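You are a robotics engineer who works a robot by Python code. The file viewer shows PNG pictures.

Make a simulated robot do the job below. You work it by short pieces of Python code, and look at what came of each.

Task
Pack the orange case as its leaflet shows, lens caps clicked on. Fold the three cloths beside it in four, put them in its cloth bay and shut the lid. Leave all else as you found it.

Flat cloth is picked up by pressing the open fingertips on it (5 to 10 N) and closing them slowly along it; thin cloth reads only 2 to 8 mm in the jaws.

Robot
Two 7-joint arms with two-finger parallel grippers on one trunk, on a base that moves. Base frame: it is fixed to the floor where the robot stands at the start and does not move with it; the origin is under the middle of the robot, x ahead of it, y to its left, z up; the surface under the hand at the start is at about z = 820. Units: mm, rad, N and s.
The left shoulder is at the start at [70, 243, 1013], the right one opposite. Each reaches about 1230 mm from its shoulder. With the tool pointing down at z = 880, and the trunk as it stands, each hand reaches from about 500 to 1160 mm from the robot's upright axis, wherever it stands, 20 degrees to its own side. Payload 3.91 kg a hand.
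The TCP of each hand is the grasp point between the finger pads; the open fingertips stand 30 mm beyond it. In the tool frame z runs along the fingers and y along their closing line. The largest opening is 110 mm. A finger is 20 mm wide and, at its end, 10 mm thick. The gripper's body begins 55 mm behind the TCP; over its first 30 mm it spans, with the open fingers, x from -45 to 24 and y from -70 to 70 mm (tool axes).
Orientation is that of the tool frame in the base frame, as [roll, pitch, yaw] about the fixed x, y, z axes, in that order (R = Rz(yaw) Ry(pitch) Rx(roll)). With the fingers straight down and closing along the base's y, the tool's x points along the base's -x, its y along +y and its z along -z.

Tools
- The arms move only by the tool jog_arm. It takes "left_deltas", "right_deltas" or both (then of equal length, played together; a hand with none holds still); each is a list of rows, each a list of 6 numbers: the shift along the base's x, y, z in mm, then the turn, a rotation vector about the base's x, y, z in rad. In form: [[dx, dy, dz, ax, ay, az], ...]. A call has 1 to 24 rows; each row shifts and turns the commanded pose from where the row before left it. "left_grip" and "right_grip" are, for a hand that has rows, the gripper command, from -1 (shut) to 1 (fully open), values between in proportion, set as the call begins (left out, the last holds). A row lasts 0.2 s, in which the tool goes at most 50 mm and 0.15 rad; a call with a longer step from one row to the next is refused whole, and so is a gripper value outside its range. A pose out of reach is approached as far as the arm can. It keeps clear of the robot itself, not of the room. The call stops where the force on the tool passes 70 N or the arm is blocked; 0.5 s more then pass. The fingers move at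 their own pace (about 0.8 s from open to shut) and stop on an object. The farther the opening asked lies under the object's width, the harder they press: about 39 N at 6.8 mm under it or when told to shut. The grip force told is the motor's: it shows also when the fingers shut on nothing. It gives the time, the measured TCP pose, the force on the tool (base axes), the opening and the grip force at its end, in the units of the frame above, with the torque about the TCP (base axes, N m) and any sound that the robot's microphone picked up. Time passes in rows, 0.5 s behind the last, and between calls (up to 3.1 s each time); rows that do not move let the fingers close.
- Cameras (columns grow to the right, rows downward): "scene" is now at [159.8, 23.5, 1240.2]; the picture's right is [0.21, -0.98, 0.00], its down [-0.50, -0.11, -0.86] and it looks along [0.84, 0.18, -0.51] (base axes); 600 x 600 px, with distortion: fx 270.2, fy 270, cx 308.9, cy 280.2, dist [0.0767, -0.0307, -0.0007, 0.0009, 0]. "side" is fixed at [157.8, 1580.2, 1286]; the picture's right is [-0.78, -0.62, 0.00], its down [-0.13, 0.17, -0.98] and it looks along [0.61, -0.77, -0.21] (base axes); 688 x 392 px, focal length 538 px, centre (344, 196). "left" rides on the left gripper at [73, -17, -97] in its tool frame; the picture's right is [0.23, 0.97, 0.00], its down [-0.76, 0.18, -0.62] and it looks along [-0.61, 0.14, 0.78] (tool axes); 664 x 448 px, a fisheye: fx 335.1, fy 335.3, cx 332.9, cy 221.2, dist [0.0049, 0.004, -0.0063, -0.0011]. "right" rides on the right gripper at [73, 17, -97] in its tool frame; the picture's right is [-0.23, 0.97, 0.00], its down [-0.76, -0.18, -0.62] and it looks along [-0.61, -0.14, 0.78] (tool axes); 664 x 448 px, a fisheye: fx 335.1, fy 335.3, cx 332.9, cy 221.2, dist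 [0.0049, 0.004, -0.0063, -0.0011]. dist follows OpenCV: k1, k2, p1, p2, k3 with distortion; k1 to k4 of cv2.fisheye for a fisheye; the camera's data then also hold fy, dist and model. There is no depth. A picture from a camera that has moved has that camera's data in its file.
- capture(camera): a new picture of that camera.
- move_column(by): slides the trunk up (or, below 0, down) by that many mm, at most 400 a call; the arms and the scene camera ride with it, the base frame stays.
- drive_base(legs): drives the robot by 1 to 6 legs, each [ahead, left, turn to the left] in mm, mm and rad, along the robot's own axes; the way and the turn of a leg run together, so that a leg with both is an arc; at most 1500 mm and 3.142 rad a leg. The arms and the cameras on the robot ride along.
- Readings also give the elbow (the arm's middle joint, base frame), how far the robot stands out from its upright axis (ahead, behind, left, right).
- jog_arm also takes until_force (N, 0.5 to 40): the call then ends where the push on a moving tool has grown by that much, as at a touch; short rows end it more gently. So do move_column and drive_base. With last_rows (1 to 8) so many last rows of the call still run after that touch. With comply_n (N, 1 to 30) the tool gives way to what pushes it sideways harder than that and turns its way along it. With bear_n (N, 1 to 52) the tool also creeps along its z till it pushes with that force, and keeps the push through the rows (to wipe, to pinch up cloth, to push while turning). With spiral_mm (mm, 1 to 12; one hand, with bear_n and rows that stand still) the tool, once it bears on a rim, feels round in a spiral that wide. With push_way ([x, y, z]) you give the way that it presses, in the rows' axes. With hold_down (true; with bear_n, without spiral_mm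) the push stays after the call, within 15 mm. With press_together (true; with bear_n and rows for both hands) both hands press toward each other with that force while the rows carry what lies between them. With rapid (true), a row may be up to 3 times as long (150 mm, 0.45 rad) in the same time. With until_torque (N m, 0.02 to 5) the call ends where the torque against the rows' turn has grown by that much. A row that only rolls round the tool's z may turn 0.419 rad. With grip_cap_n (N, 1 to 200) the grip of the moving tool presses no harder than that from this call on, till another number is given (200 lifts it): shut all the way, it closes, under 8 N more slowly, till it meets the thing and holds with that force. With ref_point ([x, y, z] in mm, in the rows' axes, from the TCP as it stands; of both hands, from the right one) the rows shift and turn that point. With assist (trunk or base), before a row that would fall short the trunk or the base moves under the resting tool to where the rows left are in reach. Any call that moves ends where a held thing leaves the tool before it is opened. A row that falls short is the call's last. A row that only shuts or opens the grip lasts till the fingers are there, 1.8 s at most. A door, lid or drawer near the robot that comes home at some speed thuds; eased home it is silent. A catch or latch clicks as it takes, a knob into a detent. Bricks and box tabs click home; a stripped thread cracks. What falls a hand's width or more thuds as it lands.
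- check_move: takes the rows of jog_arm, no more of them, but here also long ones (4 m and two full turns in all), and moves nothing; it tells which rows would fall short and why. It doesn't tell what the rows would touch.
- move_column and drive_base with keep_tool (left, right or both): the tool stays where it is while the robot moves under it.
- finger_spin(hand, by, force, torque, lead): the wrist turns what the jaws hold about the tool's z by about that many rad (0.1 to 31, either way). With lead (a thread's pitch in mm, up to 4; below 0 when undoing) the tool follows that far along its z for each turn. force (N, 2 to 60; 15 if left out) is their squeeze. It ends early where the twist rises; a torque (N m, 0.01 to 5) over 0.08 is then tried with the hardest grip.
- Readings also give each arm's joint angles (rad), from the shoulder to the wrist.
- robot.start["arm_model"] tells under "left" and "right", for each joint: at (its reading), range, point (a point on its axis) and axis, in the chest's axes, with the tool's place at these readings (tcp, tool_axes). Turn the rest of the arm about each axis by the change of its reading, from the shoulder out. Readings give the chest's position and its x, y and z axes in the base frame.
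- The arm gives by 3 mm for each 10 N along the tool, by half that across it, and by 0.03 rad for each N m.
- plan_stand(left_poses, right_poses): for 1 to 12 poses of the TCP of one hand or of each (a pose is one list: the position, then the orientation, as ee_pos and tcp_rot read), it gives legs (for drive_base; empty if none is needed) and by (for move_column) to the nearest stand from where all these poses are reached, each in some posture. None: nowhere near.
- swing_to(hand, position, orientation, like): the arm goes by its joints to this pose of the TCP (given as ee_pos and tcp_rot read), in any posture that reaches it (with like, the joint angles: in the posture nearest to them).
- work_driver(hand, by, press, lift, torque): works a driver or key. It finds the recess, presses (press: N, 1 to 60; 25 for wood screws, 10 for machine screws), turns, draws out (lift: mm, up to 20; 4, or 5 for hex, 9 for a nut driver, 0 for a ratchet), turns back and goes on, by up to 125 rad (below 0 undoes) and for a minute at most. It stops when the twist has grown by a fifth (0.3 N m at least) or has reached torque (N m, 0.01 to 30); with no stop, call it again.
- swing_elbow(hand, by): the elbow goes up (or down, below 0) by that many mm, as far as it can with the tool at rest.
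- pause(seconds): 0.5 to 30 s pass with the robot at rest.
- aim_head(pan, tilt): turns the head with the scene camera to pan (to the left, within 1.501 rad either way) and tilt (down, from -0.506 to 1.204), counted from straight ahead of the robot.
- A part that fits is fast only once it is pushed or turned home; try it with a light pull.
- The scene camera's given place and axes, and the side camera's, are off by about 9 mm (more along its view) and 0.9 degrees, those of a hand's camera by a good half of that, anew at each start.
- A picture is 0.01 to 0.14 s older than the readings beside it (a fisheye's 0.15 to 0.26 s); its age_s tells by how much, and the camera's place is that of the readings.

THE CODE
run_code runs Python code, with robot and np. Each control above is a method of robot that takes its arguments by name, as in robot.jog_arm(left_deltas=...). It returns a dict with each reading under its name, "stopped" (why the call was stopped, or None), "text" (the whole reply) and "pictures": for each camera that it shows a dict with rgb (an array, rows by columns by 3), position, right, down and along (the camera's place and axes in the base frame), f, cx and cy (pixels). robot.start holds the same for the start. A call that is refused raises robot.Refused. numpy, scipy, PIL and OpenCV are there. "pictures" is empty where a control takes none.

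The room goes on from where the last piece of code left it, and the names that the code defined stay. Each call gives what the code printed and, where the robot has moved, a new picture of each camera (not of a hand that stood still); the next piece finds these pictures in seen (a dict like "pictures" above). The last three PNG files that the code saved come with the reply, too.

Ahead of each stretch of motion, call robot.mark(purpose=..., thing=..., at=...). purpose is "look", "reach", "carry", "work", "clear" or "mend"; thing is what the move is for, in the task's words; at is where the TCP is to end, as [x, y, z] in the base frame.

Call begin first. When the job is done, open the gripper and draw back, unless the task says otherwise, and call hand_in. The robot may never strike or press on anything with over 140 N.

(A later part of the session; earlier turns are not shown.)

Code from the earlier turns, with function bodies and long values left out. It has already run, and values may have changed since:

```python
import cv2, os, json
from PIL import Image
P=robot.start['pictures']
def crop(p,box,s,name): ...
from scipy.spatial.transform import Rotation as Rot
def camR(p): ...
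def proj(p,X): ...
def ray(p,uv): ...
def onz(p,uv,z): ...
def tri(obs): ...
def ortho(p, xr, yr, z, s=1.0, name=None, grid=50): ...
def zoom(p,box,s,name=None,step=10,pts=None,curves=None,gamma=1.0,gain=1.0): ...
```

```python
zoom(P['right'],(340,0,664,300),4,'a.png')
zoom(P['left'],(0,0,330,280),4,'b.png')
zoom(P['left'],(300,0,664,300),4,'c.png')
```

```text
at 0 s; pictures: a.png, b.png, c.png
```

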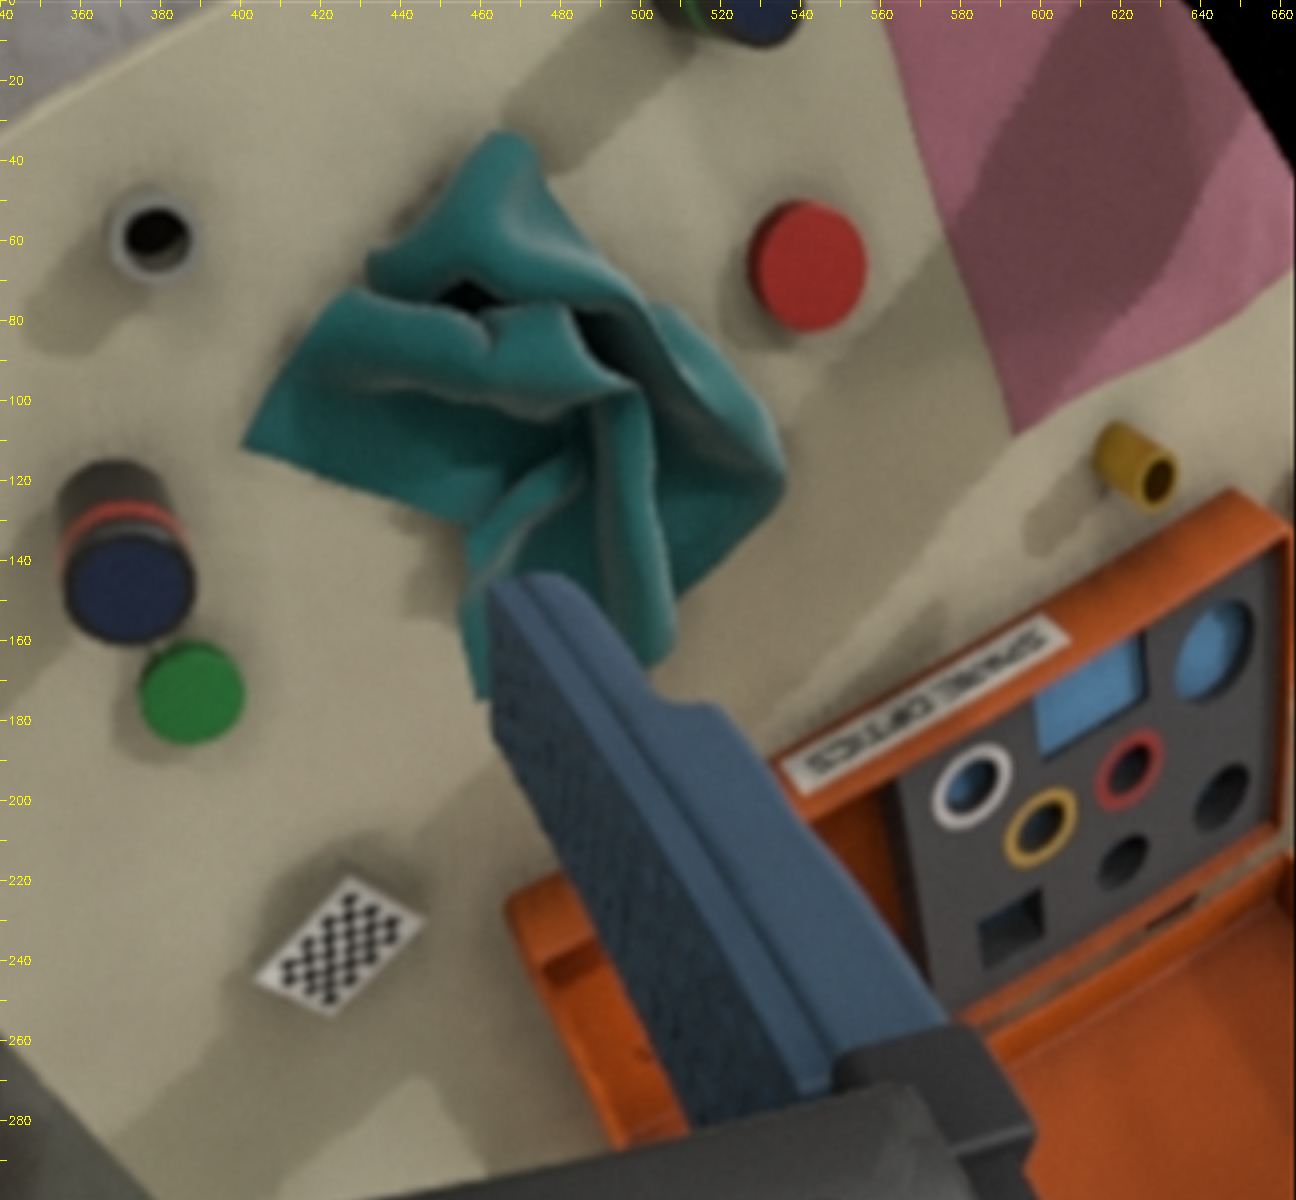

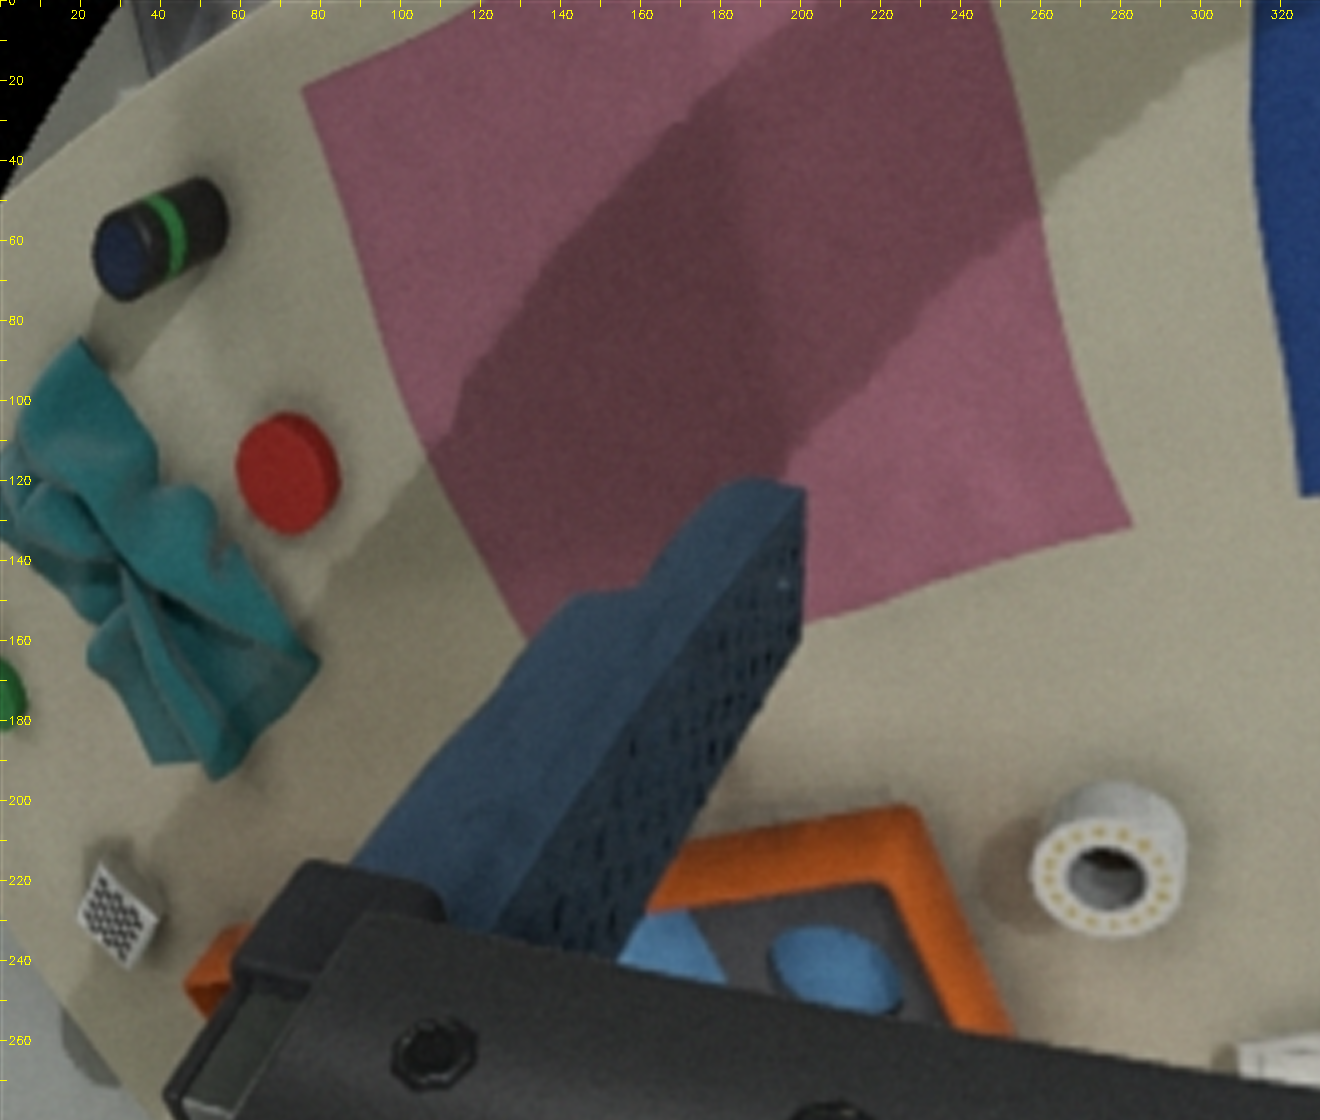

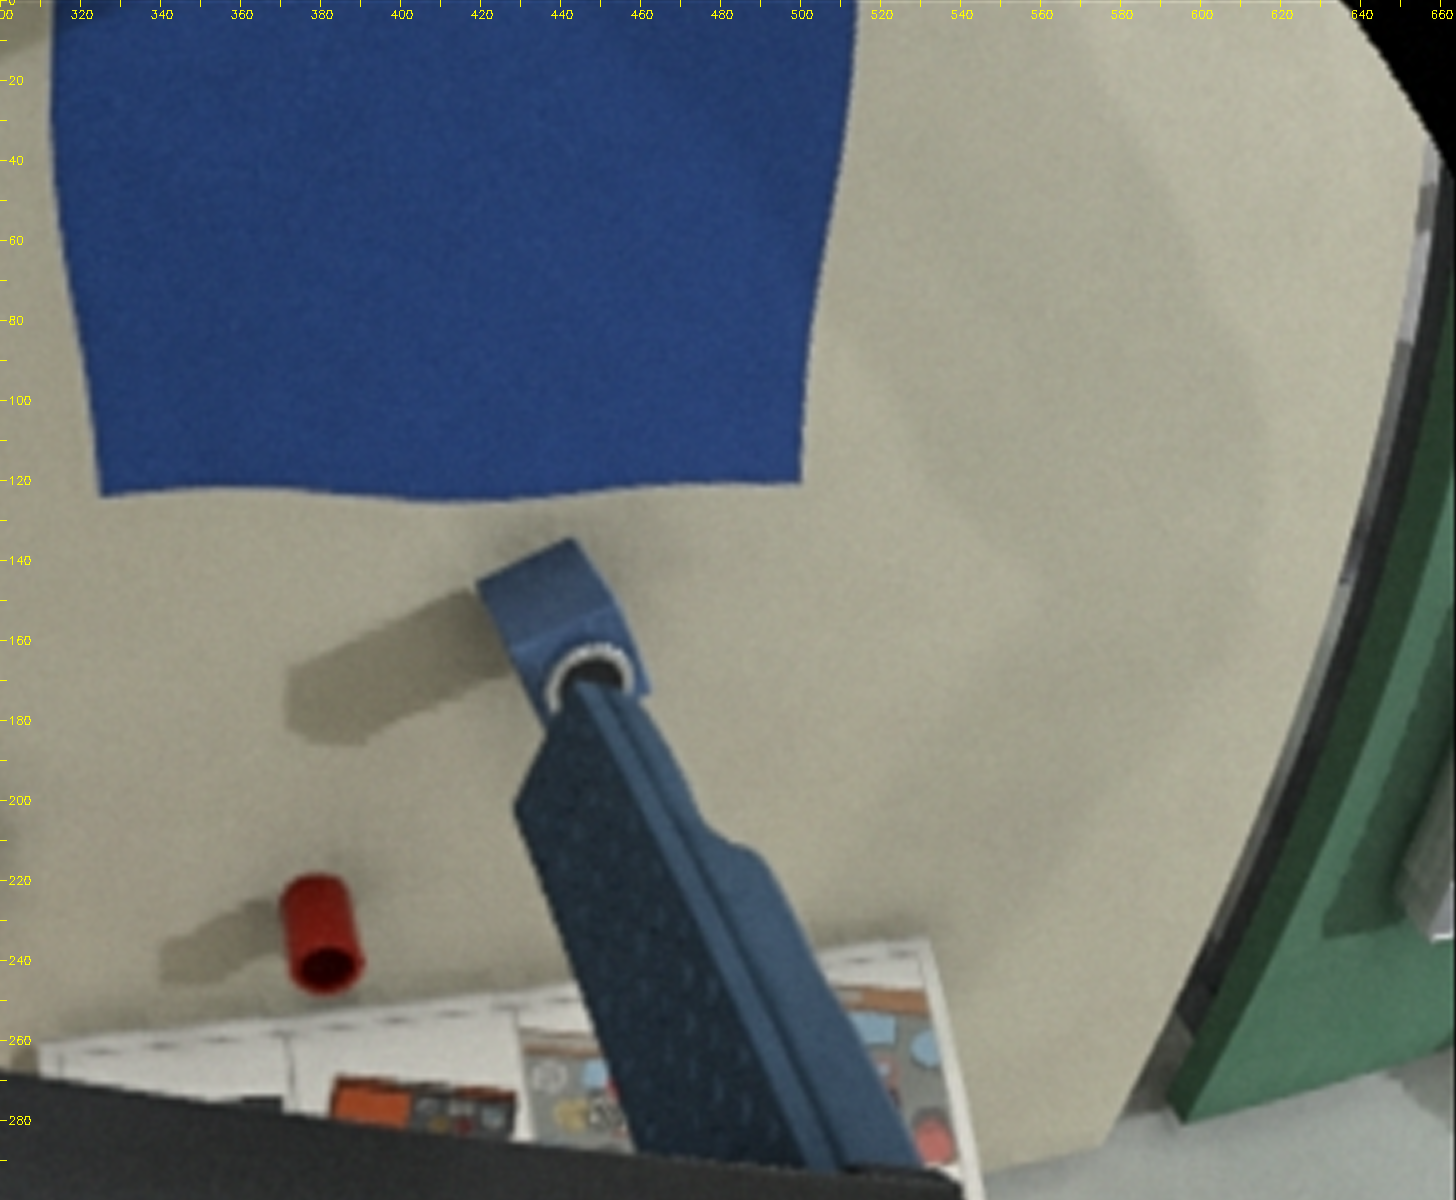

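```python
from scipy.optimize import least_squares
VIEWS={}   # id -> (camname, picture, tool pose or None)
def toolpose(r,h): return np.array(r[h+'_ee_pos'],float),Rot.from_euler('xyz',r[h+'_tcp_rot']).as_matrix()
for k in P: VIEWS[k+'0']=(k,P[k],toolpose(robot.start,k) if k in('left','right') else None)
OBS=[]
def addobs(view,org,s,d,sig=0.5):
    for n,q in d.items(): OBS.append((view,n,np.array(org)+np.array(q)/s,sig))
addobs('scene0',(0,220),5,dict(bFL=(456,367),bFR=(936,342),bNR=(747,672),bNL=(66,723),pFL=(1044,331),pFR=(1465,285),pNL=(973,642),redT=(887,151),ringT=(1124,190),blockT=(652,222),yelT=(1366,220),lfBL=(456,190),lfBR=(1103,150)))
addobs('scene0',(230,150),5,dict(pNR=(397,903),tabNR=(1497,843),greyT=(965,783),glensT=(535,773),rlensT=(1013,622),rcapT=(481,710),gcapT=(938,632),hR=(249,467),hY=(332,460),hW=(394,484),hL1=(149,441),hL2=(249,434),hS=(348,427),targ=(842,521),tealA=(897,725),lidTL=(51,105),lidTR=(638,85),labTL=(307,524),labTR=(527,507),labBL=(309,559),labBR=(528,541)))
addobs('side0',(280,130),4,dict(bFL=(535,805),bFR=(638,629),bNR=(1096,696),bNL=(1091,906),pFL=(646,597),pFR=(671,479),pNR=(1037,508),pNL=(1081,637),redT=(306,565),ringT=(452,520),blockT=(492,611),yelT=(616,455),greyT=(1010,376),glensT=(1001,414),rlensT=(908,305),rcapT=(842,448),gcapT=(811,356),hR=(416,418),hY=(430,398),hW=(506,391),hL2=(334,410),hS=(358,385),targ=(644,337),tabNR=(1060,345),lfBR=(269,545),lidTR=(323,67),lidTL=(172,140)))
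addobs('right0',(340,0),4,dict(pFR=(1014,436),greyT=(156,238),rlensT=(129,588),gcapT=(192,694),rcapT=(812,267),yelT=(1158,483),hR=(1129,769),hY=(1041,827),hW=(972,786),hL1=(1222,797),hL2=(1123,861),hS=(1011,929),targ=(339,947),tealA=(241,445),labTL=(1071,639),labTR=(806,796),labBL=(1046,613),labBR=(781,763)))
addobs('right0',(0,0),1,dict(tabNR=(221,123)),1.5)
addobs('left0',(0,0),4,dict(pNR=(301,89),pFL=(1133,525),glensT=(121,258),rcapT=(283,476),ringT=(1104,878),targ=(117,915)))
addobs('left0',(300,0),4,dict(bFR=(101,496),bFL=(801,484),redT=(327,967),blockT=(591,683),lfBR=(40,1043),lfBL=(928,938)))
CAL={k:np.zeros(6) for k in P}
def corr(p,c):
    q=dict(p); R=camR(p)
    u,_,vt=np.linalg.svd(R); R=u@vt
    q['position']=np.array(p['position'],float)+c[:3]@R
    R2=Rot.from_rotvec(c[3:]).as_matrix().T@R
    q['right'],q['down'],q['along']=R2; return q
def cam(name,p=None):
    return corr(seen[name] if p is None else p,CAL[name])
def V(id): return corr(VIEWS[id][1],CAL[VIEWS[id][0]])
TOOLOBS=[]  # (view, tool xyz, uv, sig)
ZP={n:(821,3.0) for n in 'bFL bFR bNR bNL pFL pFR pNL pNR tabNR'.split()}
PTS={}
def BA(extra=None,verbose=True):
    names=sorted({o[1] for o in OBS}); cams=list(CAL)
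    x0=[CAL[c] for c in cams]
    for n in names:
        ob=[(V(o[0]),o[2]) for o in OBS if o[1]==n]
        x0.append(PTS[n] if n in PTS else (tri(ob)[0] if len(ob)>1 else onz(ob[0][0],ob[0][1],ZP[n][0])))
    x0=np.concatenate(x0); ix={n:i for i,n in enumerate(names)}
    byv={}
    for o in OBS: byv.setdefault(o[0],[]).append(o)
    def f(x,det=False):
        C={c:x[6*i:6*i+6] for i,c in enumerate(cams)}; X=x[6*len(cams):].reshape(-1,3); r=[]; dd=[]
        for v,os_ in byv.items():
            q=corr(VIEWS[v][1],C[VIEWS[v][0]])
            e=proj(q,X[[ix[o[1]] for o in os_]])-np.array([o[2] for o in os_])
            r.append((e/np.array([o[3] for o in os_])[:,None]).ravel()); dd+=[(v,o[1],ee) for o,ee in zip(os_,e)]
        for v,t,uv,sg in TOOLOBS:
            q=corr(VIEWS[v][1],C[VIEWS[v][0]]); e=proj(q,t)-uv; r.append(e/sg); dd.append((v,'tool',e))
        for c in cams:
            s=np.array([3,3,3,.006,.006,.006]) if c in('left','right') else np.array([5,5,8,.01,.01,.01])
            r.append(C[c]/s)
        for n,(z,sg) in ZP.items():
            if n in ix: r.append([(X[ix[n],2]-z)/sg])
        if extra: r.append(extra({n:X[ix[n]] for n in names}))
        return dd if det else np.concatenate(r)
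    s=least_squares(f,x0,loss='soft_l1',f_scale=2,x_scale='jac')
    for i,c in enumerate(cams): CAL[c]=s.x[6*i:6*i+6]
    for n in names: PTS[n]=s.x[6*len(cams):].reshape(-1,3)[ix[n]]
    if verbose:
        for c in cams: print(c,np.round(CAL[c][:3],1),np.round(np.degrees(CAL[c][3:]),2))
        dd=f(s.x,True); print('rms',np.sqrt(np.mean([d[2]**2 for d in dd])))
        for d in dd:
            if np.hypot(*d[2])>1.2: print('  res',d[0],d[1],np.round(d[2],1))
    return s
np.set_printoptions(suppress=True,precision=2,linewidth=150)
BA()
A20=np.radians(20); U=np.array([np.cos(A20),np.sin(A20),0]); W=np.array([-np.sin(A20),np.cos(A20),0])
for n,X in PTS.items(): print(n,np.round(X,1),'uv',round(X@U),round(X@W))
for h in('left','right'):
    t,R=VIEWS[h+'0'][2]
    T=np.array([[x,y,30] for y in(-55,55) for x in(10,-10)])
    print(h,proj(V(h+'0'),t+T@R.T),proj(P[h],t+T@R.T))
```

```text
scene [-0.6  1.2 -2.6] [-0.49 -0.3   0.18]
right [-0.8 -2.3 -0.4] [ 0.07 -0.36 -0.55]
left [ 0.3  4.4 -0.5] [-0.65  0.36  0.04]
side [ 0.4 -0.9  5. ] [ 0.42 -0.03 -0.38]
rms 0.31800356098807797
  res right0 tabNR [-3.3 -0.7]
bFL [651.  738.5 821.1] uv 864 471
bFR [724.2 502.6 821.1] uv 852 225
bNL [411.  667.4 820.5] uv 614 487
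bNR [484.1 429.6 820.6] uv 602 238
blockT [723.8 662.6 879.1] uv 907 375
gcapT [ 907.  -142.6  830.6] uv 803 -444
glensT [668.4  68.8 867.8] uv 652 -164
greyT [ 731.2 -129.8  846.1] uv 643 -372
hL1 [1041.5  403.2  855. ] uv 1117 23
hL2 [1069.4  334.   855.6] uv 1119 -52
hR [1008.8  315.   855.9] uv 1056 -49
hS [1098.6  263.8  855.4] uv 1123 -128
hW [999.4 207.5 856.2] uv 1010 -147
hY [1033.   261.1  856.1] uv 1060 -108
labBL [929.7 252.2 831.4] uv 960 -81
labBR [988.3 113.5 829.5] uv 967 -231
labTL [930.1 251.1 854.2] uv 960 -82
labTR [989.6 114.6 853.2] uv 969 -231
lfBL [827.6 920.9 822.9] uv 1093 582
lfBR [975.4 531.5 824.9] uv 1098 166
lidTL [1105.   476.2 1071.5] uv 1201 70
lidTR [1273.7   78.3 1072.7] uv 1224 -362
pFL [747.  450.  820.4] uv 856 167
pFR [847.9 225.4 820.8] uv 874 -78
pNL [517.3 349.9 821. ] uv 606 152
pNR [619.7 124.1 821. ] uv 625 -95
rcapT [769.4 109.5 831. ] uv 760 -160
redT [874.5 625.3 859.9] uv 1036 289
ringT [880.2 462.2 844.7] uv 985 133
rlensT [ 831.8 -159.6  883.4] uv 727 -434
tabNR [ 770.  -369.8  820.9] uv 597 -611
targ [1043.3  -95.   835. ] uv 948 -446
tealA [ 814.2 -111.1  822.6] uv 727 -383
yelT [858.7 290.2 852.6] uv 906 -21
left [[207.97 119.45]
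 [206.25 159.3 ]
 [448.4  169.45]
 [432.19 203.1 ]] [[209.91 132.59]
 [208.41 172.21]
 [451.79 182.46]
 [435.29 215.78]]
right [[218.98 184.54]
 [234.99 217.67]
 [460.36 137.97]
 [461.24 177.16]] [[214.7  180.23]
 [231.04 213.54]
 [455.8  130.84]
 [457.29 170.38]]
at 0 s; pictures: none, as the robot has not moved
```

```python
a=np.hstack([zoom(P['right'],(180,170,260,260),8,gamma=0.7),zoom(P['right'],(440,125,520,215),8,gamma=0.7)])
b=np.hstack([zoom(P['left'],(150,105,230,195),8,gamma=0.7),zoom(P['left'],(410,150,490,240),8,gamma=0.7)])
Image.fromarray(np.vstack([a,b])).save('a.png')
def rect(p,O,ex,ey,w,h,s):
    xs=np.arange(0,w,1/s);ys=np.arange(h,0,-1/s)
    X=O+xs[None,:,None]*ex+ys[:,None,None]*ey
    uv=proj(p,X).astype(np.float32)
    return cv2.remap(np.ascontiguousarray(p['rgb']),uv[...,0],uv[...,1],cv2.INTER_LANCZOS4)
TL=tri([(V('scene0'),np.array([70+78/7,155+93/7])-0.43),(V('side0'),np.array([190+55/4,140+224/4])-0.375)]);print(TL)
ex=PTS['lfBR']-PTS['lfBL'];w=np.linalg.norm(ex);ex/=w
ey=TL[0]-PTS['lfBL'];ey-=ex*(ey@ex);h=np.linalg.norm(ey);ey/=h
LEAF=(PTS['lfBL'].copy(),ex,ey,w,h);print(LEAF)
Image.fromarray(rect(V('side0'),*LEAF,3.2)).save('b.png')
Image.fromarray(rect(V('scene0'),*LEAF,3.2)).save('c.png')
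```

```text
(array([ 967.13,  975.01, 1082.42]), [array([-0. , -0.1]), array([0. , 0.1])])
(array([827.56, 920.95, 822.9 ]), array([ 0.35, -0.93,  0.  ]), array([0.47, 0.18, 0.87]), np.float64(416.6025559111853), np.float64(299.58679691771385))
at 0 s; pictures: a.png, b.png, c.png
```

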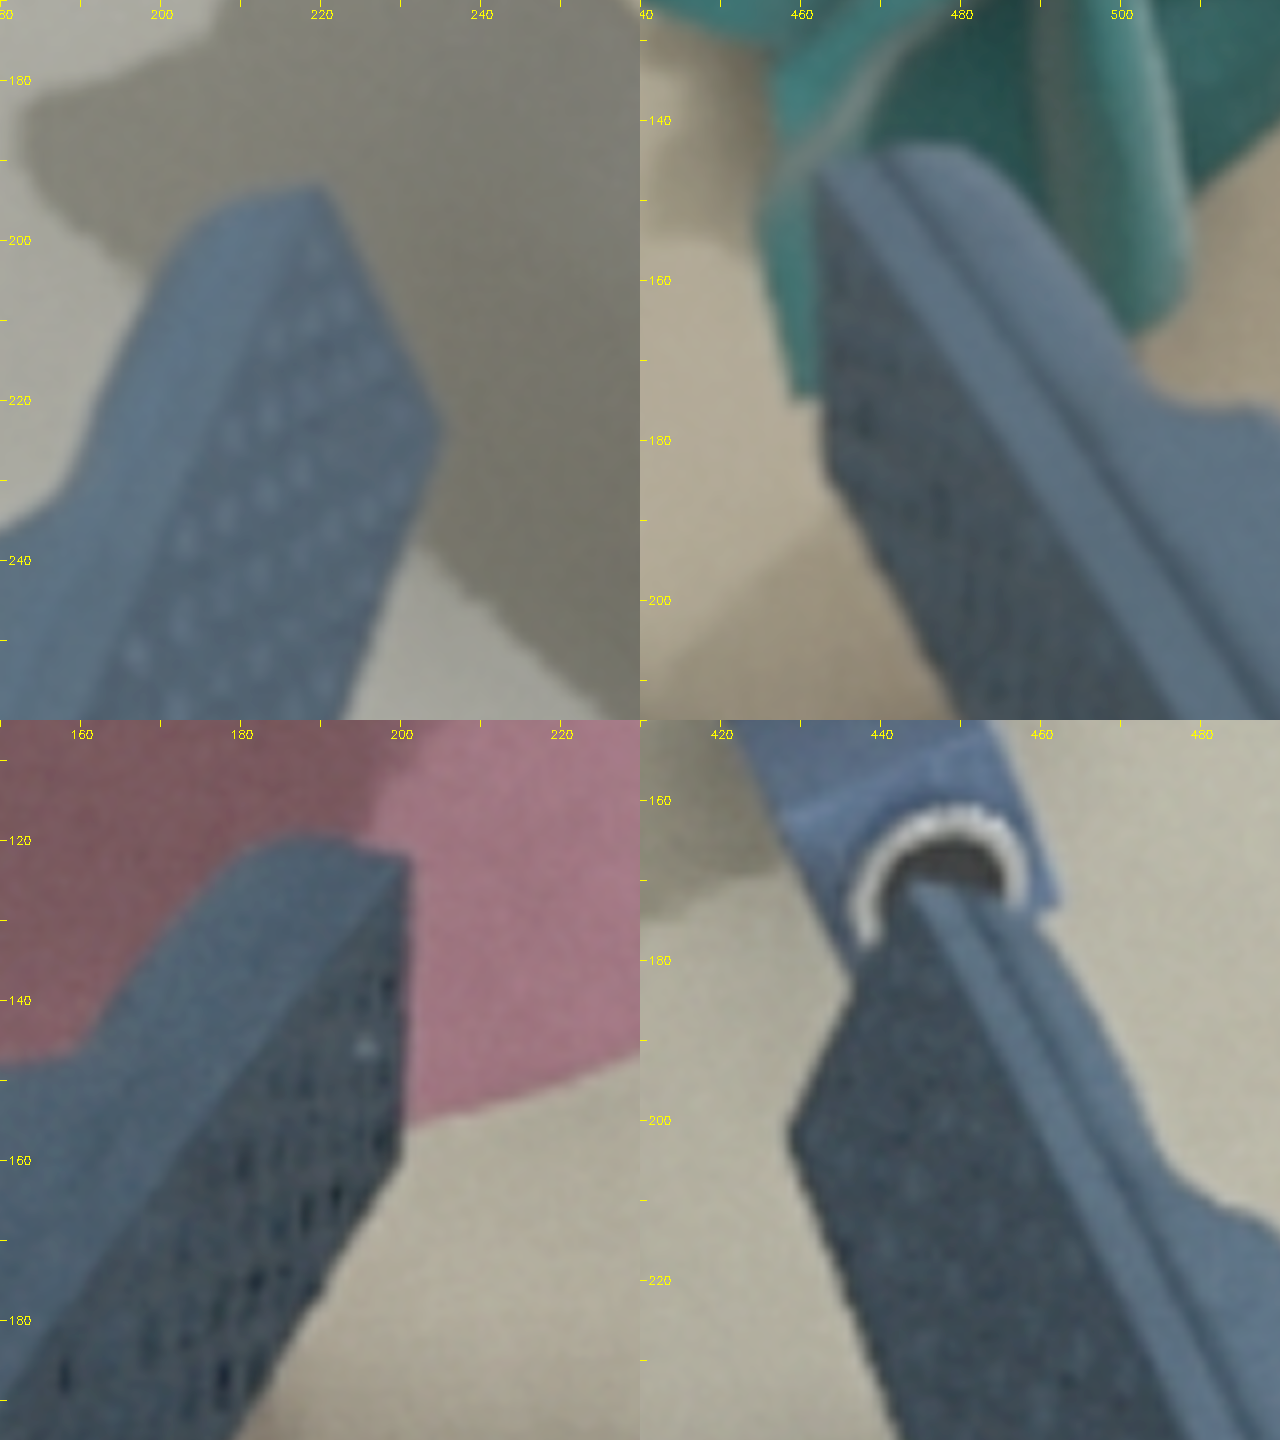

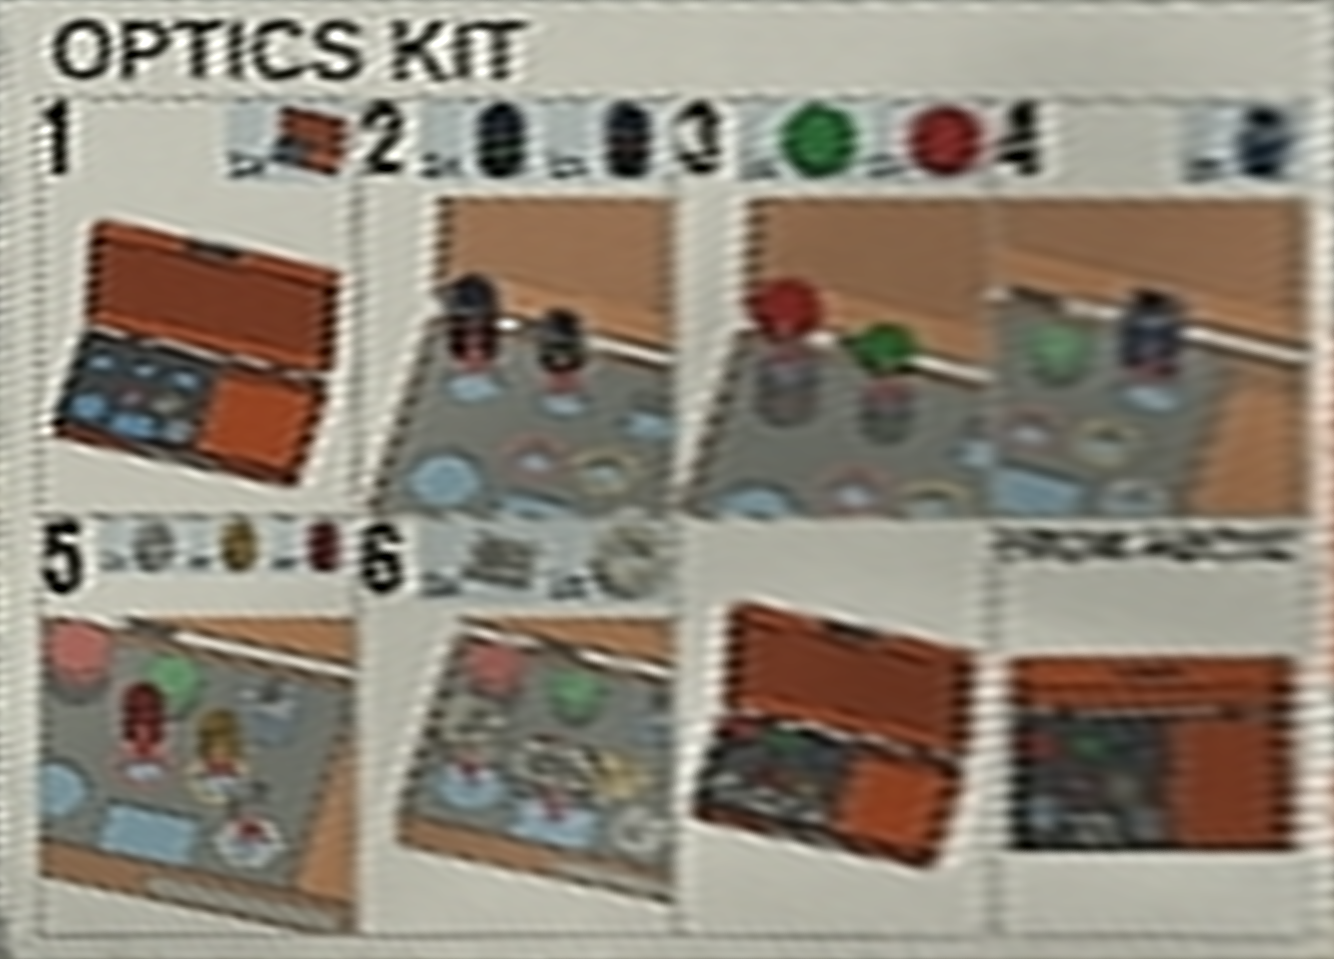

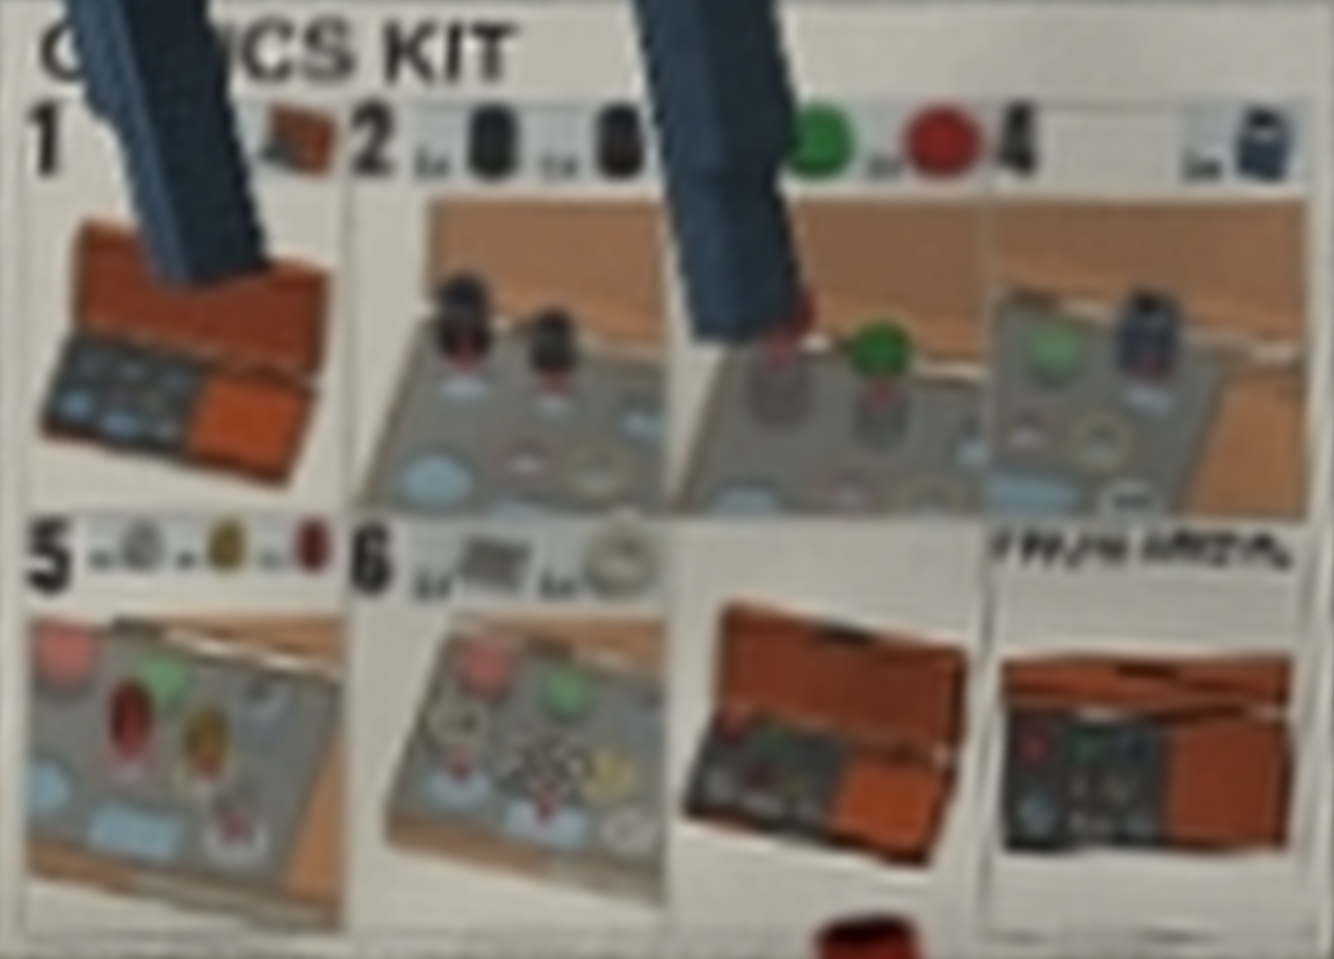

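```python
TOOLOBS.clear()
def addtool(view,d,gap=109.9,sg=0.7):
    t,R=VIEWS[view][2]
    for (sx,sy),uv in d.items(): TOOLOBS.append((view,t+R@np.array([9.4*sx,gap/2*sy,30]),np.array(uv),sg))
addtool('right0',{(1,-1):(220,192.9),(-1,-1):(235.5,224),(1,1):(461.9,146.5),(-1,1):(462.9,183.2)})
addtool('left0',{(1,-1):(201.5,122.1),(-1,-1):(200.4,159.7),(1,1):(443.5,170),(-1,1):(428.1,201.9)})
BA()
for n,X in PTS.items(): print(n,np.round(X,1),'uv',round(X@U),round(X@W))
def Rdown(yaw): return Rot.from_euler('z',yaw).as_matrix()@np.diag([-1.,1,-1])
def eul(R): return Rot.from_matrix(R).as_euler('xyz').tolist()
ST=robot.start
def delta(p0,R0,p1,R1): return list(np.array(p1)-p0)+list(Rot.from_matrix(R1@R0.T).as_rotvec())
for h in('left','right'):
    p0,R0=toolpose(ST,h)
    for n,z in(('hL1',900),('hL1',980),('hS',980),('glensT',860),('rlensT',880),('gcapT',852),('targ',852),('redT',870),('bNL',850)):
        X=PTS[n].copy();X[2]=z
        r=robot.check_move(**{h+'_deltas':[delta(p0,R0,X,Rdown(np.radians(23)))]})
        print(h,n,z,r['text'][:300])
```

```text
scene [-3.8  2.4 -3.9] [-0.51 -0.19  0.35]
right [-1.7 -5.6 -0. ] [ 0.11 -0.24 -0.36]
left [3.3 4.3 0.3] [-0.57  0.2   0.22]
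side [-2.7 -1.4  4.9] [ 0.37  0.12 -0.29]
rms 0.34331004001207405
  res right0 tabNR [-3.7 -0.8]
bFL [650.9 740.3 821.1] uv 865 473
bFR [723.2 504.6 820.9] uv 852 227
bNL [410.5 670.4 820.5] uv 615 490
bNR [483.  432.3 820.2] uv 602 241
blockT [723.3 664.2 879. ] uv 907 377
gcapT [ 904.1 -141.7  829.2] uv 801 -442
glensT [666.2  70.6 866.7] uv 650 -162
greyT [ 728.7 -128.7  844.6] uv 641 -370
hL1 [1039.8  403.7  854.8] uv 1115 24
hL2 [1067.7  334.6  855. ] uv 1118 -51
hR [1007.1  315.7  855.3] uv 1054 -48
hS [1096.7  264.2  854.7] uv 1121 -127
hW [997.5 208.1 855.4] uv 1009 -146
hY [1031.2  261.7  855.3] uv 1059 -107
labBL [927.8 253.1 830.6] uv 958 -80
labBR [986.1 114.1 828.5] uv 966 -230
labTL [928.3 251.9 853.4] uv 959 -81
labTR [987.4 115.2 852.1] uv 967 -229
lfBL [827.1 920.6 823.7] uv 1092 582
lfBR [974.2 532.4 824.5] uv 1097 167
lidTL [1103.8  476.2 1071. ] uv 1200 70
lidTR [1271.3   77.7 1071.6] uv 1221 -362
pFL [745.8 451.9 820. ] uv 855 170
pFR [846.1 226.5 820. ] uv 872 -77
pNL [515.9 352.4 820.4] uv 605 155
pNR [617.6 126.2 820.1] uv 623 -93
rcapT [767.4 110.7 829.6] uv 759 -158
redT [873.6 626.4 859.7] uv 1035 290
ringT [878.8 463.6 844.2] uv 984 135
rlensT [ 829.  -158.8  881.9] uv 725 -433
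tabNR [ 766.4 -368.5  819.5] uv 594 -608
targ [1040.4  -94.5  833.8] uv 945 -445
tealA [ 811.7 -110.1  821.1] uv 725 -381
yelT [857.1 291.2 851.8] uv 905 -19
left hL1 900 every row is in reach
left hL1 980 every row is in reach
left hS 980 every row is in reach
left glensT 860 every row is in reach
left rlensT 880 every row is in reach
left gcapT 852 every row is in reach
left targ 852 every row is in reach
left redT 870 every row is in reach
left bNL 850 every row is in reach
right hL1 900 right hand would fall short: row 1 (row 1: joint 2 at its end (1 is at the shoulder); short by 161.0 mm and 0.105 rad; no clear posture reaches the last pose from here; it does with the base 300.0 mm ahead and 0.0 to the left; with assist the robot looks for a place from which the rows are in reach)
right hL1 980 right hand would fall short: row 1 (row 1: joint 2 at its end (1 is at the shoulder); short by 167.0 mm and 0.105 rad; no clear posture reaches the last pose from here; it does with the base 141.0 mm ahead and 141.0 to the left and the trunk moved by 150.0; with assist the robot looks for a place fr
right hS 980 right hand would fall short: row 1 (row 1: the arm is stretched; short by 139.0 mm and 0.105 rad; no clear posture reaches the last pose from here; it does with the base 141.0 mm ahead and 141.0 to the left; with assist the robot looks for a place from which the rows are in reach)
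right glensT 860 every row is in reach
right rlensT 880 every row is in reach
right gcapT 852 every row is in reach
right targ 852 every row is in reach
right redT 870 right hand would fall short: row 1 (row 1: joint 2 at its end (1 is at the shoulder); short by 228.0 mm and 0.105 rad; no clear posture reaches the last pose from here; it does with the base 212.0 mm ahead and 212.0 to the left; with assist the robot looks for a place from which the rows are in reac
right bNL 850 right hand would fall short: row 1 (row 1: the arm would meet the robot's body; short by 204.0 mm and 0.087 rad; no clear posture reaches the last pose from here; it does with the base 0.0 mm ahead and 200.0 to the left; with assist the robot looks for a place from which the rows are in reach)
at 0 s; pictures: scene, side
```

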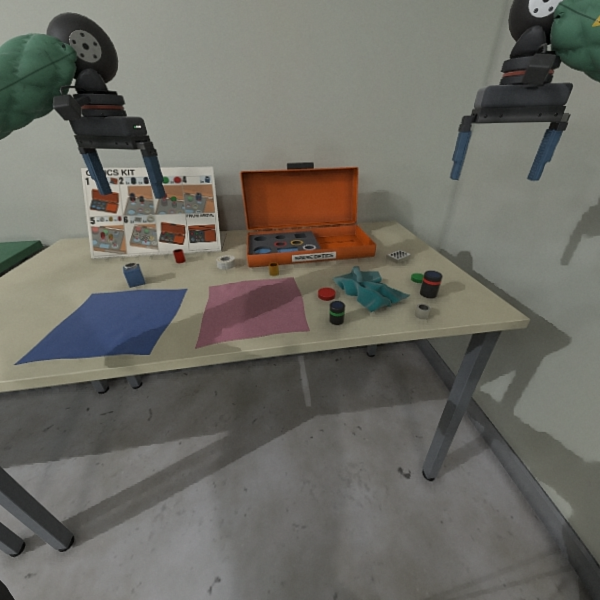

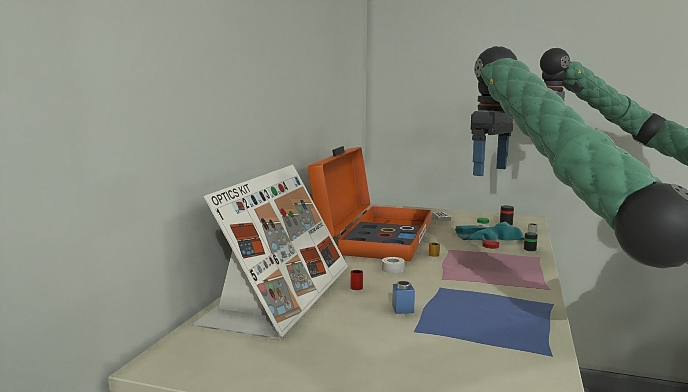

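```python
def uv(X): X=np.asarray(X,float); return np.stack([X@U,X@W,X[...,2]],-1)
def xyz(u,v,z): return u*U+v*W+np.array([0,0,z])
s0=V('scene0')
for q in [(420,350),(500,455),(590,580),(430,478),(371,354),(65,548),(15,553),(102,391),(136,386)]: print(q,uv(onz(s0,q,0)))
for q in [(393,221),(60,239),(0,381)]: print(q,uv(onz(s0,q,820)))
AM=ST['arm_model']
def fk(h,q):
    m=AM[h]; R=np.eye(3); t=np.zeros(3); pts=[]
    for i in range(7):
        a=np.array(m['axis'][i]);a/=np.linalg.norm(a); p=np.array(m['point'][i])
        pts.append(R@p+t)
        Ri=Rot.from_rotvec(a*(q[i]-m['at'][i])).as_matrix()
        t=R@(p-Ri@p)+t; R=R@Ri
    return R@np.array(m['tcp'])+t,R@np.array(m['tool_axes']).T,np.array(pts)
def ik(h,pos,Rt,stand,q0=None):
    # stand = (u,v,heading rel. to base x, chest z)
    c=xyz(stand[0],stand[1],stand[3]); Rb=Rot.from_euler('z',stand[2]).as_matrix(); c=c+Rb@[9,2,0]
    pl=Rb.T@(pos-c); Rl=Rb.T@Rt; rg=np.array(AM[h]['range']); mid=rg.mean(1); hw=(rg[:,1]-rg[:,0])/2
    if q0 is None: q0=np.clip(AM[h]['at'],rg[:,0]+.05,rg[:,1]-.05)
    def f(q):
        p,R,_=fk(h,q); return np.r_[p-pl,200*Rot.from_matrix(R@Rl.T).as_rotvec(),1.0*((q-mid)/hw)**4]
    s=least_squares(f,q0,bounds=(rg[:,0],rg[:,1])); p,R,pts=fk(h,s.x)
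    return s.x,np.linalg.norm(s.fun[:6]),np.min(hw-abs(s.x-mid)),uv(Rb@pts[3]+c)
for stand in[(120,0,A20,1013),(120,0,A20,1130),(90,0,A20,1130)]:
    print(stand)
    for h,n,z in[('right','hL1',900),('right','hL1',980),('right','hL2',960),('right','glensT',870),('right','rlensT',890),('right','targ',852),('right','greyT',860),('left','hS',980),('left','blockT',880),('left','redT',880),('right','pNR',850),('left','pNL',850),('right','bFR',850),('right','bNR',850)]:
        X=PTS[n].copy();X[2]=z
        q,e,mg,el=ik(h,X,Rdown(np.radians(23)),stand); print(' ',h,n,z,q,round(e,1),round(mg,2),el.round())
```

```text
(420, 350) [1269.4  -863.92    0.  ]
(500, 455) [ 669.63 -897.91    0.  ]
(590, 580) [ 281.66 -913.26    0.  ]
(430, 478) [ 626.81 -566.68    0.  ]
(371, 354) [1277.13 -557.92    0.  ]
(65, 548) [604.64 736.94   0.  ]
(15, 553) [603.51 901.39   0.  ]
(102, 391) [1247.09  915.02    0.  ]
(136, 386) [1251.03  754.96    0.  ]
(393, 221) [1312.44 -580.9   820.  ]
(60, 239) [1296.67  790.74  820.  ]
(0, 381) [575.94 485.14 820.  ]
(120, 0, np.float64(0.3490658503988659), 1013)
  right hL1 900 [ 1.73  0.15 -1.76  0.92 -1.35  1.54 -2.45] 0.0 0.46 [ 724. -289. 1095.]
  right hL1 980 [ 1.82  0.13 -1.78  0.87 -1.27  1.6  -2.48] 0.0 0.4 [ 716. -277. 1143.]
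  right hL2 960 [ 1.8   0.25 -1.78  0.96 -1.29  1.58 -2.5 ] 0.0 0.42 [ 710. -341. 1134.]
  right glensT 870 [ 1.85  0.91 -1.78  2.35 -1.43  1.46 -1.78] 0.0 0.16 [ 538. -647. 1109.]
  right rlensT 890 [ 1.81  1.34 -1.71  2.13 -1.47  1.63 -2.41] 0.0 0.38 [ 347. -760. 1048.]
  right targ 852 [ 1.73  1.01 -1.75  1.59 -1.49  1.53 -2.63] 0.0 0.38 [ 505. -682. 1059.]
  right greyT 860 [ 1.73  1.37 -1.67  2.35 -1.5   1.6  -2.21] 0.0 0.16 [ 333. -765. 1034.]
  left hS 980 [ 1.77 -0.08 -1.7   0.62  1.81 -1.65  0.75] 0.0 0.32 [ 716.  163. 1120.]
  left blockT 880 [ 1.79  1.   -1.78  1.73  1.69 -1.54  0.77] 0.0 0.47 [ 507.  677. 1082.]
  left redT 880 [ 1.75  0.71 -1.77  1.39  1.73 -1.52  0.71] 0.0 0.49 [ 618.  566. 1090.]
  right pNR 850 [ 1.82  0.76 -1.79  2.38 -1.46  1.41 -1.6 ] 0.0 0.14 [ 597. -587. 1114.]
  left pNL 850 [ 1.81  0.91 -1.77  2.45  1.66 -1.45  1.57] 0.0 0.06 [ 541.  648. 1096.]
  right bFR 850 [ 1.76  0.08 -1.77  1.5  -1.36  1.41 -1.81] 0.0 0.49 [ 723. -252. 1112.]
  right bNR 850 [ 1.83  0.05 -1.74  1.98 -1.38  1.33 -1.32] 0.0 0.45 [ 714. -234. 1152.]
(120, 0, np.float64(0.3490658503988659), 1130)
  right hL1 900 [ 1.59  0.16 -1.72  0.93 -1.47  1.47 -2.43] 0.0 0.54 [ 730. -293. 1138.]
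  right hL1 980 [ 1.68  0.16 -1.75  0.93 -1.38  1.52 -2.44] 0.0 0.49 [ 727. -292. 1189.]
  right hL2 960 [ 1.66  0.27 -1.75  1.01 -1.41  1.5  -2.47] 0.0 0.51 [ 719. -352. 1179.]
  right glensT 870 [ 1.59  0.91 -1.78  2.35 -1.68  1.43 -1.75] 0.0 0.17 [ 552. -647. 1134.]
  right rlensT 890 [ 1.51  1.34 -1.62  2.13 -1.63  1.5  -2.4 ] 0.0 0.38 [ 349. -761. 1120.]
  right targ 852 [ 1.53  1.01 -1.69  1.58 -1.59  1.42 -2.62] 0.0 0.38 [ 510. -680. 1116.]
  right greyT 860 [ 1.4   1.36 -1.58  2.34 -1.72  1.47 -2.21] 0.0 0.17 [ 336. -764. 1105.]
  left hS 980 [ 1.64 -0.04 -1.67  0.7   1.7  -1.56  0.79] 0.0 0.36 [ 728.  183. 1170.]
  left blockT 880 [ 1.56  1.   -1.69  1.73  1.55 -1.45  0.78] 0.0 0.55 [ 512.  679. 1129.]
  left redT 880 [ 1.57  0.71 -1.7   1.38  1.6  -1.45  0.72] 0.0 0.56 [ 624.  568. 1130.]
  right pNR 850 [ 1.58  0.75 -1.81  2.36 -1.73  1.41 -1.58] 0.0 0.16 [ 610. -585. 1127.]
  left pNL 850 [ 1.53  0.91 -1.77  2.43  1.38 -1.44  1.59] 0.0 0.08 [ 551.  647. 1112.]
  right bFR 850 [ 1.58  0.08 -1.77  1.49 -1.54  1.38 -1.79] 0.0 0.48 [ 732. -250. 1133.]
  right bNR 850 [ 1.61  0.04 -1.79  1.96 -1.61  1.35 -1.28] 0.0 0.44 [ 732. -230. 1150.]
(90, 0, np.float64(0.3490658503988659), 1130)
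  right hL1 900 [ 1.57  0.09 -1.7   0.77 -1.48  1.49 -2.52] 0.0 0.48 [ 702. -257. 1129.]
  right hL1 980 [ 1.66  0.09 -1.73  0.77 -1.4   1.54 -2.53] 0.0 0.47 [ 700. -256. 1178.]
  right hL2 960 [ 1.65  0.21 -1.73  0.86 -1.42  1.52 -2.55] 0.0 0.45 [ 696. -319. 1170.]
  right glensT 870 [ 1.6   0.89 -1.77  2.28 -1.67  1.43 -1.8 ] 0.0 0.23 [ 528. -641. 1136.]
  right rlensT 890 [ 1.54  1.3  -1.65  2.07 -1.62  1.49 -2.42] 0.0 0.45 [ 342. -753. 1123.]
  right targ 852 [ 1.53  0.96 -1.69  1.49 -1.58  1.42 -2.66] 0.0 0.34 [ 501. -664. 1116.]
  right greyT 860 [ 1.44  1.32 -1.61  2.28 -1.7   1.47 -2.23] 0.0 0.23 [ 328. -757. 1107.]
  left hS 980 [ 1.61 -0.15 -1.61  0.46  1.64 -1.59  0.66] 0.0 0.25 [ 689.  126. 1157.]
  left blockT 880 [ 1.57  0.96 -1.69  1.65  1.56 -1.45  0.74] 0.0 0.55 [ 501.  664. 1129.]
  left redT 880 [ 1.56  0.66 -1.69  1.28  1.61 -1.45  0.67] 0.0 0.56 [ 609.  546. 1128.]
  right pNR 850 [ 1.58  0.75 -1.8   2.3  -1.71  1.4  -1.63] 0.0 0.22 [ 582. -584. 1128.]
  left pNL 850 [ 1.53  0.9  -1.76  2.37  1.4  -1.43  1.53] 0.0 0.15 [ 525.  643. 1114.]
  right bFR 850 [ 1.57  0.07 -1.76  1.41 -1.53  1.39 -1.86] 0.0 0.47 [ 702. -243. 1129.]
  right bNR 850 [ 1.61  0.06 -1.79  1.91 -1.6   1.35 -1.34] 0.0 0.46 [ 702. -237. 1149.]
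at 0 s; pictures: none, as the robot has not moved
```

```python
LOG=[]
def keep(r,show=True):
    global ST
    ST=r; LOG.append({k:v for k,v in r.items() if k!='pictures'})
    if show: print(r['text'])
    return r
robot.mark(purpose='reach',thing='the lenses and the orange case',at=[792,115,1169])
keep(robot.drive_base(legs=[[118,41,0.35]]),False)
keep(robot.aim_head(pan=-0.05,tilt=0.62))
```

```text
clock: 3.3
left_ee_pos: [535.5, 731.1, 1133.1]
left_tcp_rot: [-3.14, -0.002, -2.798]
left_ft_force: [-0.1, 0.1, 0.0]
left_torque: [-0.02, 0.0, 0.01]
left_finger_gap: 109.9
left_gripper_force: 0.1
left_joint angles: [2.009, 1.251, -1.464, 1.876, 1.876, -2.014, 0.702]
left_elbow: [97.0, 848.0, 1104.0]
right_ee_pos: [845.8, 136.7, 1168.5]
right_tcp_rot: [-3.14, -0.002, -2.798]
right_ft_force: [-0.3, -0.2, 0.2]
right_torque: [0.03, -0.03, 0.01]
right_finger_gap: 109.9
right_gripper_force: 0.0
right_joint angles: [1.841, 0.71, -1.251, 1.735, -1.265, 2.012, -2.016]
right_elbow: [757.0, -310.0, 1140.0]
trunk travel left (down, up): [-458.0, 482.0]
robot x, y, heading: [113.4, 60.6, 0.344]
stands out: [780.0, 270.0, 830.0, 660.0]
chest position: [117.3, 66.7, 1012.6]
chest axes: [[0.9411, 0.3381, -0.0085], [-0.3381, 0.9411, -0.0019], [0.0074, 0.0047, 1.0]]
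head pan, tilt: [-0.052, 0.621]
at 3 s; pictures: scene, right, left, side
```

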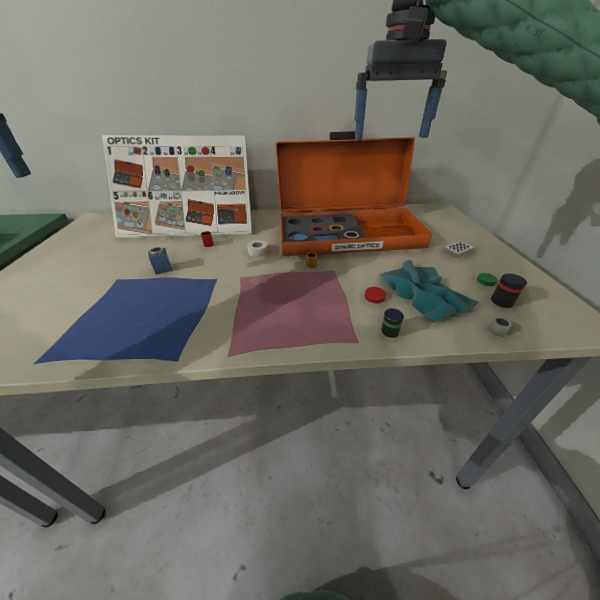

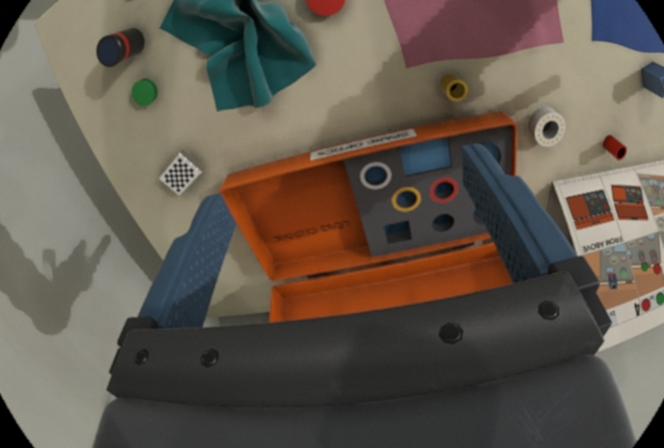

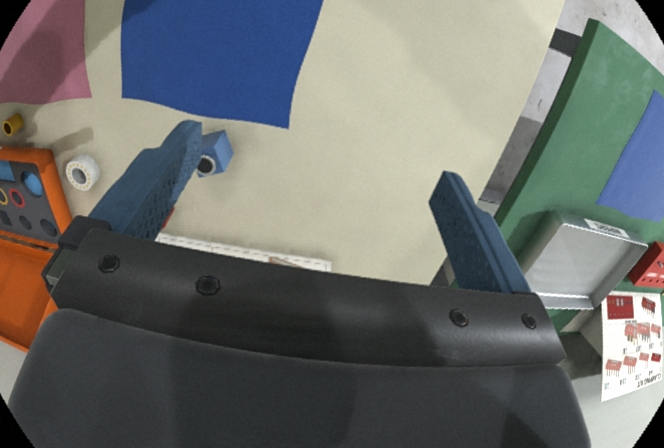

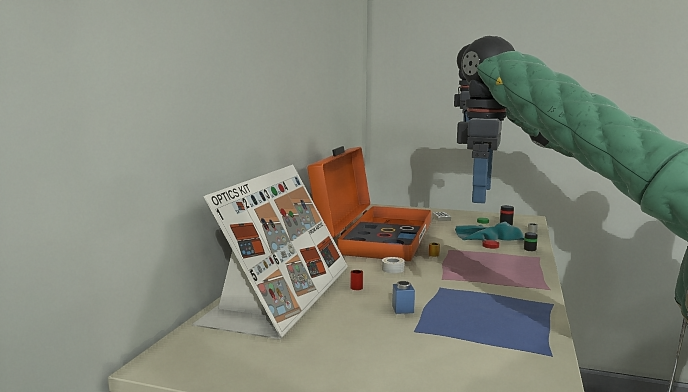

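```python
def addview(id,k,r=None):
    VIEWS[id]=(k,seen[k],toolpose(ST,k) if k in('left','right') else None); return V(id)
r1=addview('right1','right'); l1=addview('left1','left'); s1=addview('scene1','scene')
allp=np.array(list(PTS.values()))
zoom(r1,(290,20,640,290),4.4,'a.png',pts=proj(r1,allp))
zoom(r1,(70,0,370,290),4.4,'b.png',pts=proj(r1,allp))
zoom(l1,(0,60,340,290),4.4,'c.png',pts=proj(l1,allp))
print({k:v for k,v in seen['right'].items() if k!='rgb'})
for id in('right0','right1','left0','left1'):
    t,R=VIEWS[id][2];p=VIEWS[id][1]; print(id,R.T@(p['position']-t),(camR(p)@R).round(4).tolist())
```

```text
{'position': array([ 771.1,  127.4, 1266.5]), 'right': array([-0.12,  0.99, -0.  ]), 'down': array([0.78, 0.09, 0.62]), 'along': array([ 0.62,  0.07, -0.78]), 'f': 335.1, 'cx': 332.9, 'cy': 221.2, 'fy': 335.3, 'dist': array([ 0.  ,  0.  , -0.01, -0.  ]), 'model': 'fisheye', 'age_s': 0.2}
right0 [ 73.3   16.13 -97.74] [[-0.2264, 0.9741, 0.0007], [-0.7611, -0.1765, -0.6242], [-0.6078, -0.1418, 0.7812]]
right1 [ 73.66  16.25 -97.88] [[-0.2255, 0.9743, -0.0002], [-0.7617, -0.1763, -0.6233], [-0.6074, -0.1403, 0.7819]]
left0 [ 73.51 -16.23 -96.91] [[0.2274, 0.9738, 0.0006], [-0.762, 0.1783, -0.6225], [-0.6063, 0.1411, 0.7827]]
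left1 [ 73.36 -16.14 -96.83] [[0.2292, 0.9734, -0.0003], [-0.7609, 0.1791, -0.6236], [-0.6069, 0.1431, 0.7817]]
at 3 s; pictures: a.png, b.png, c.png
```

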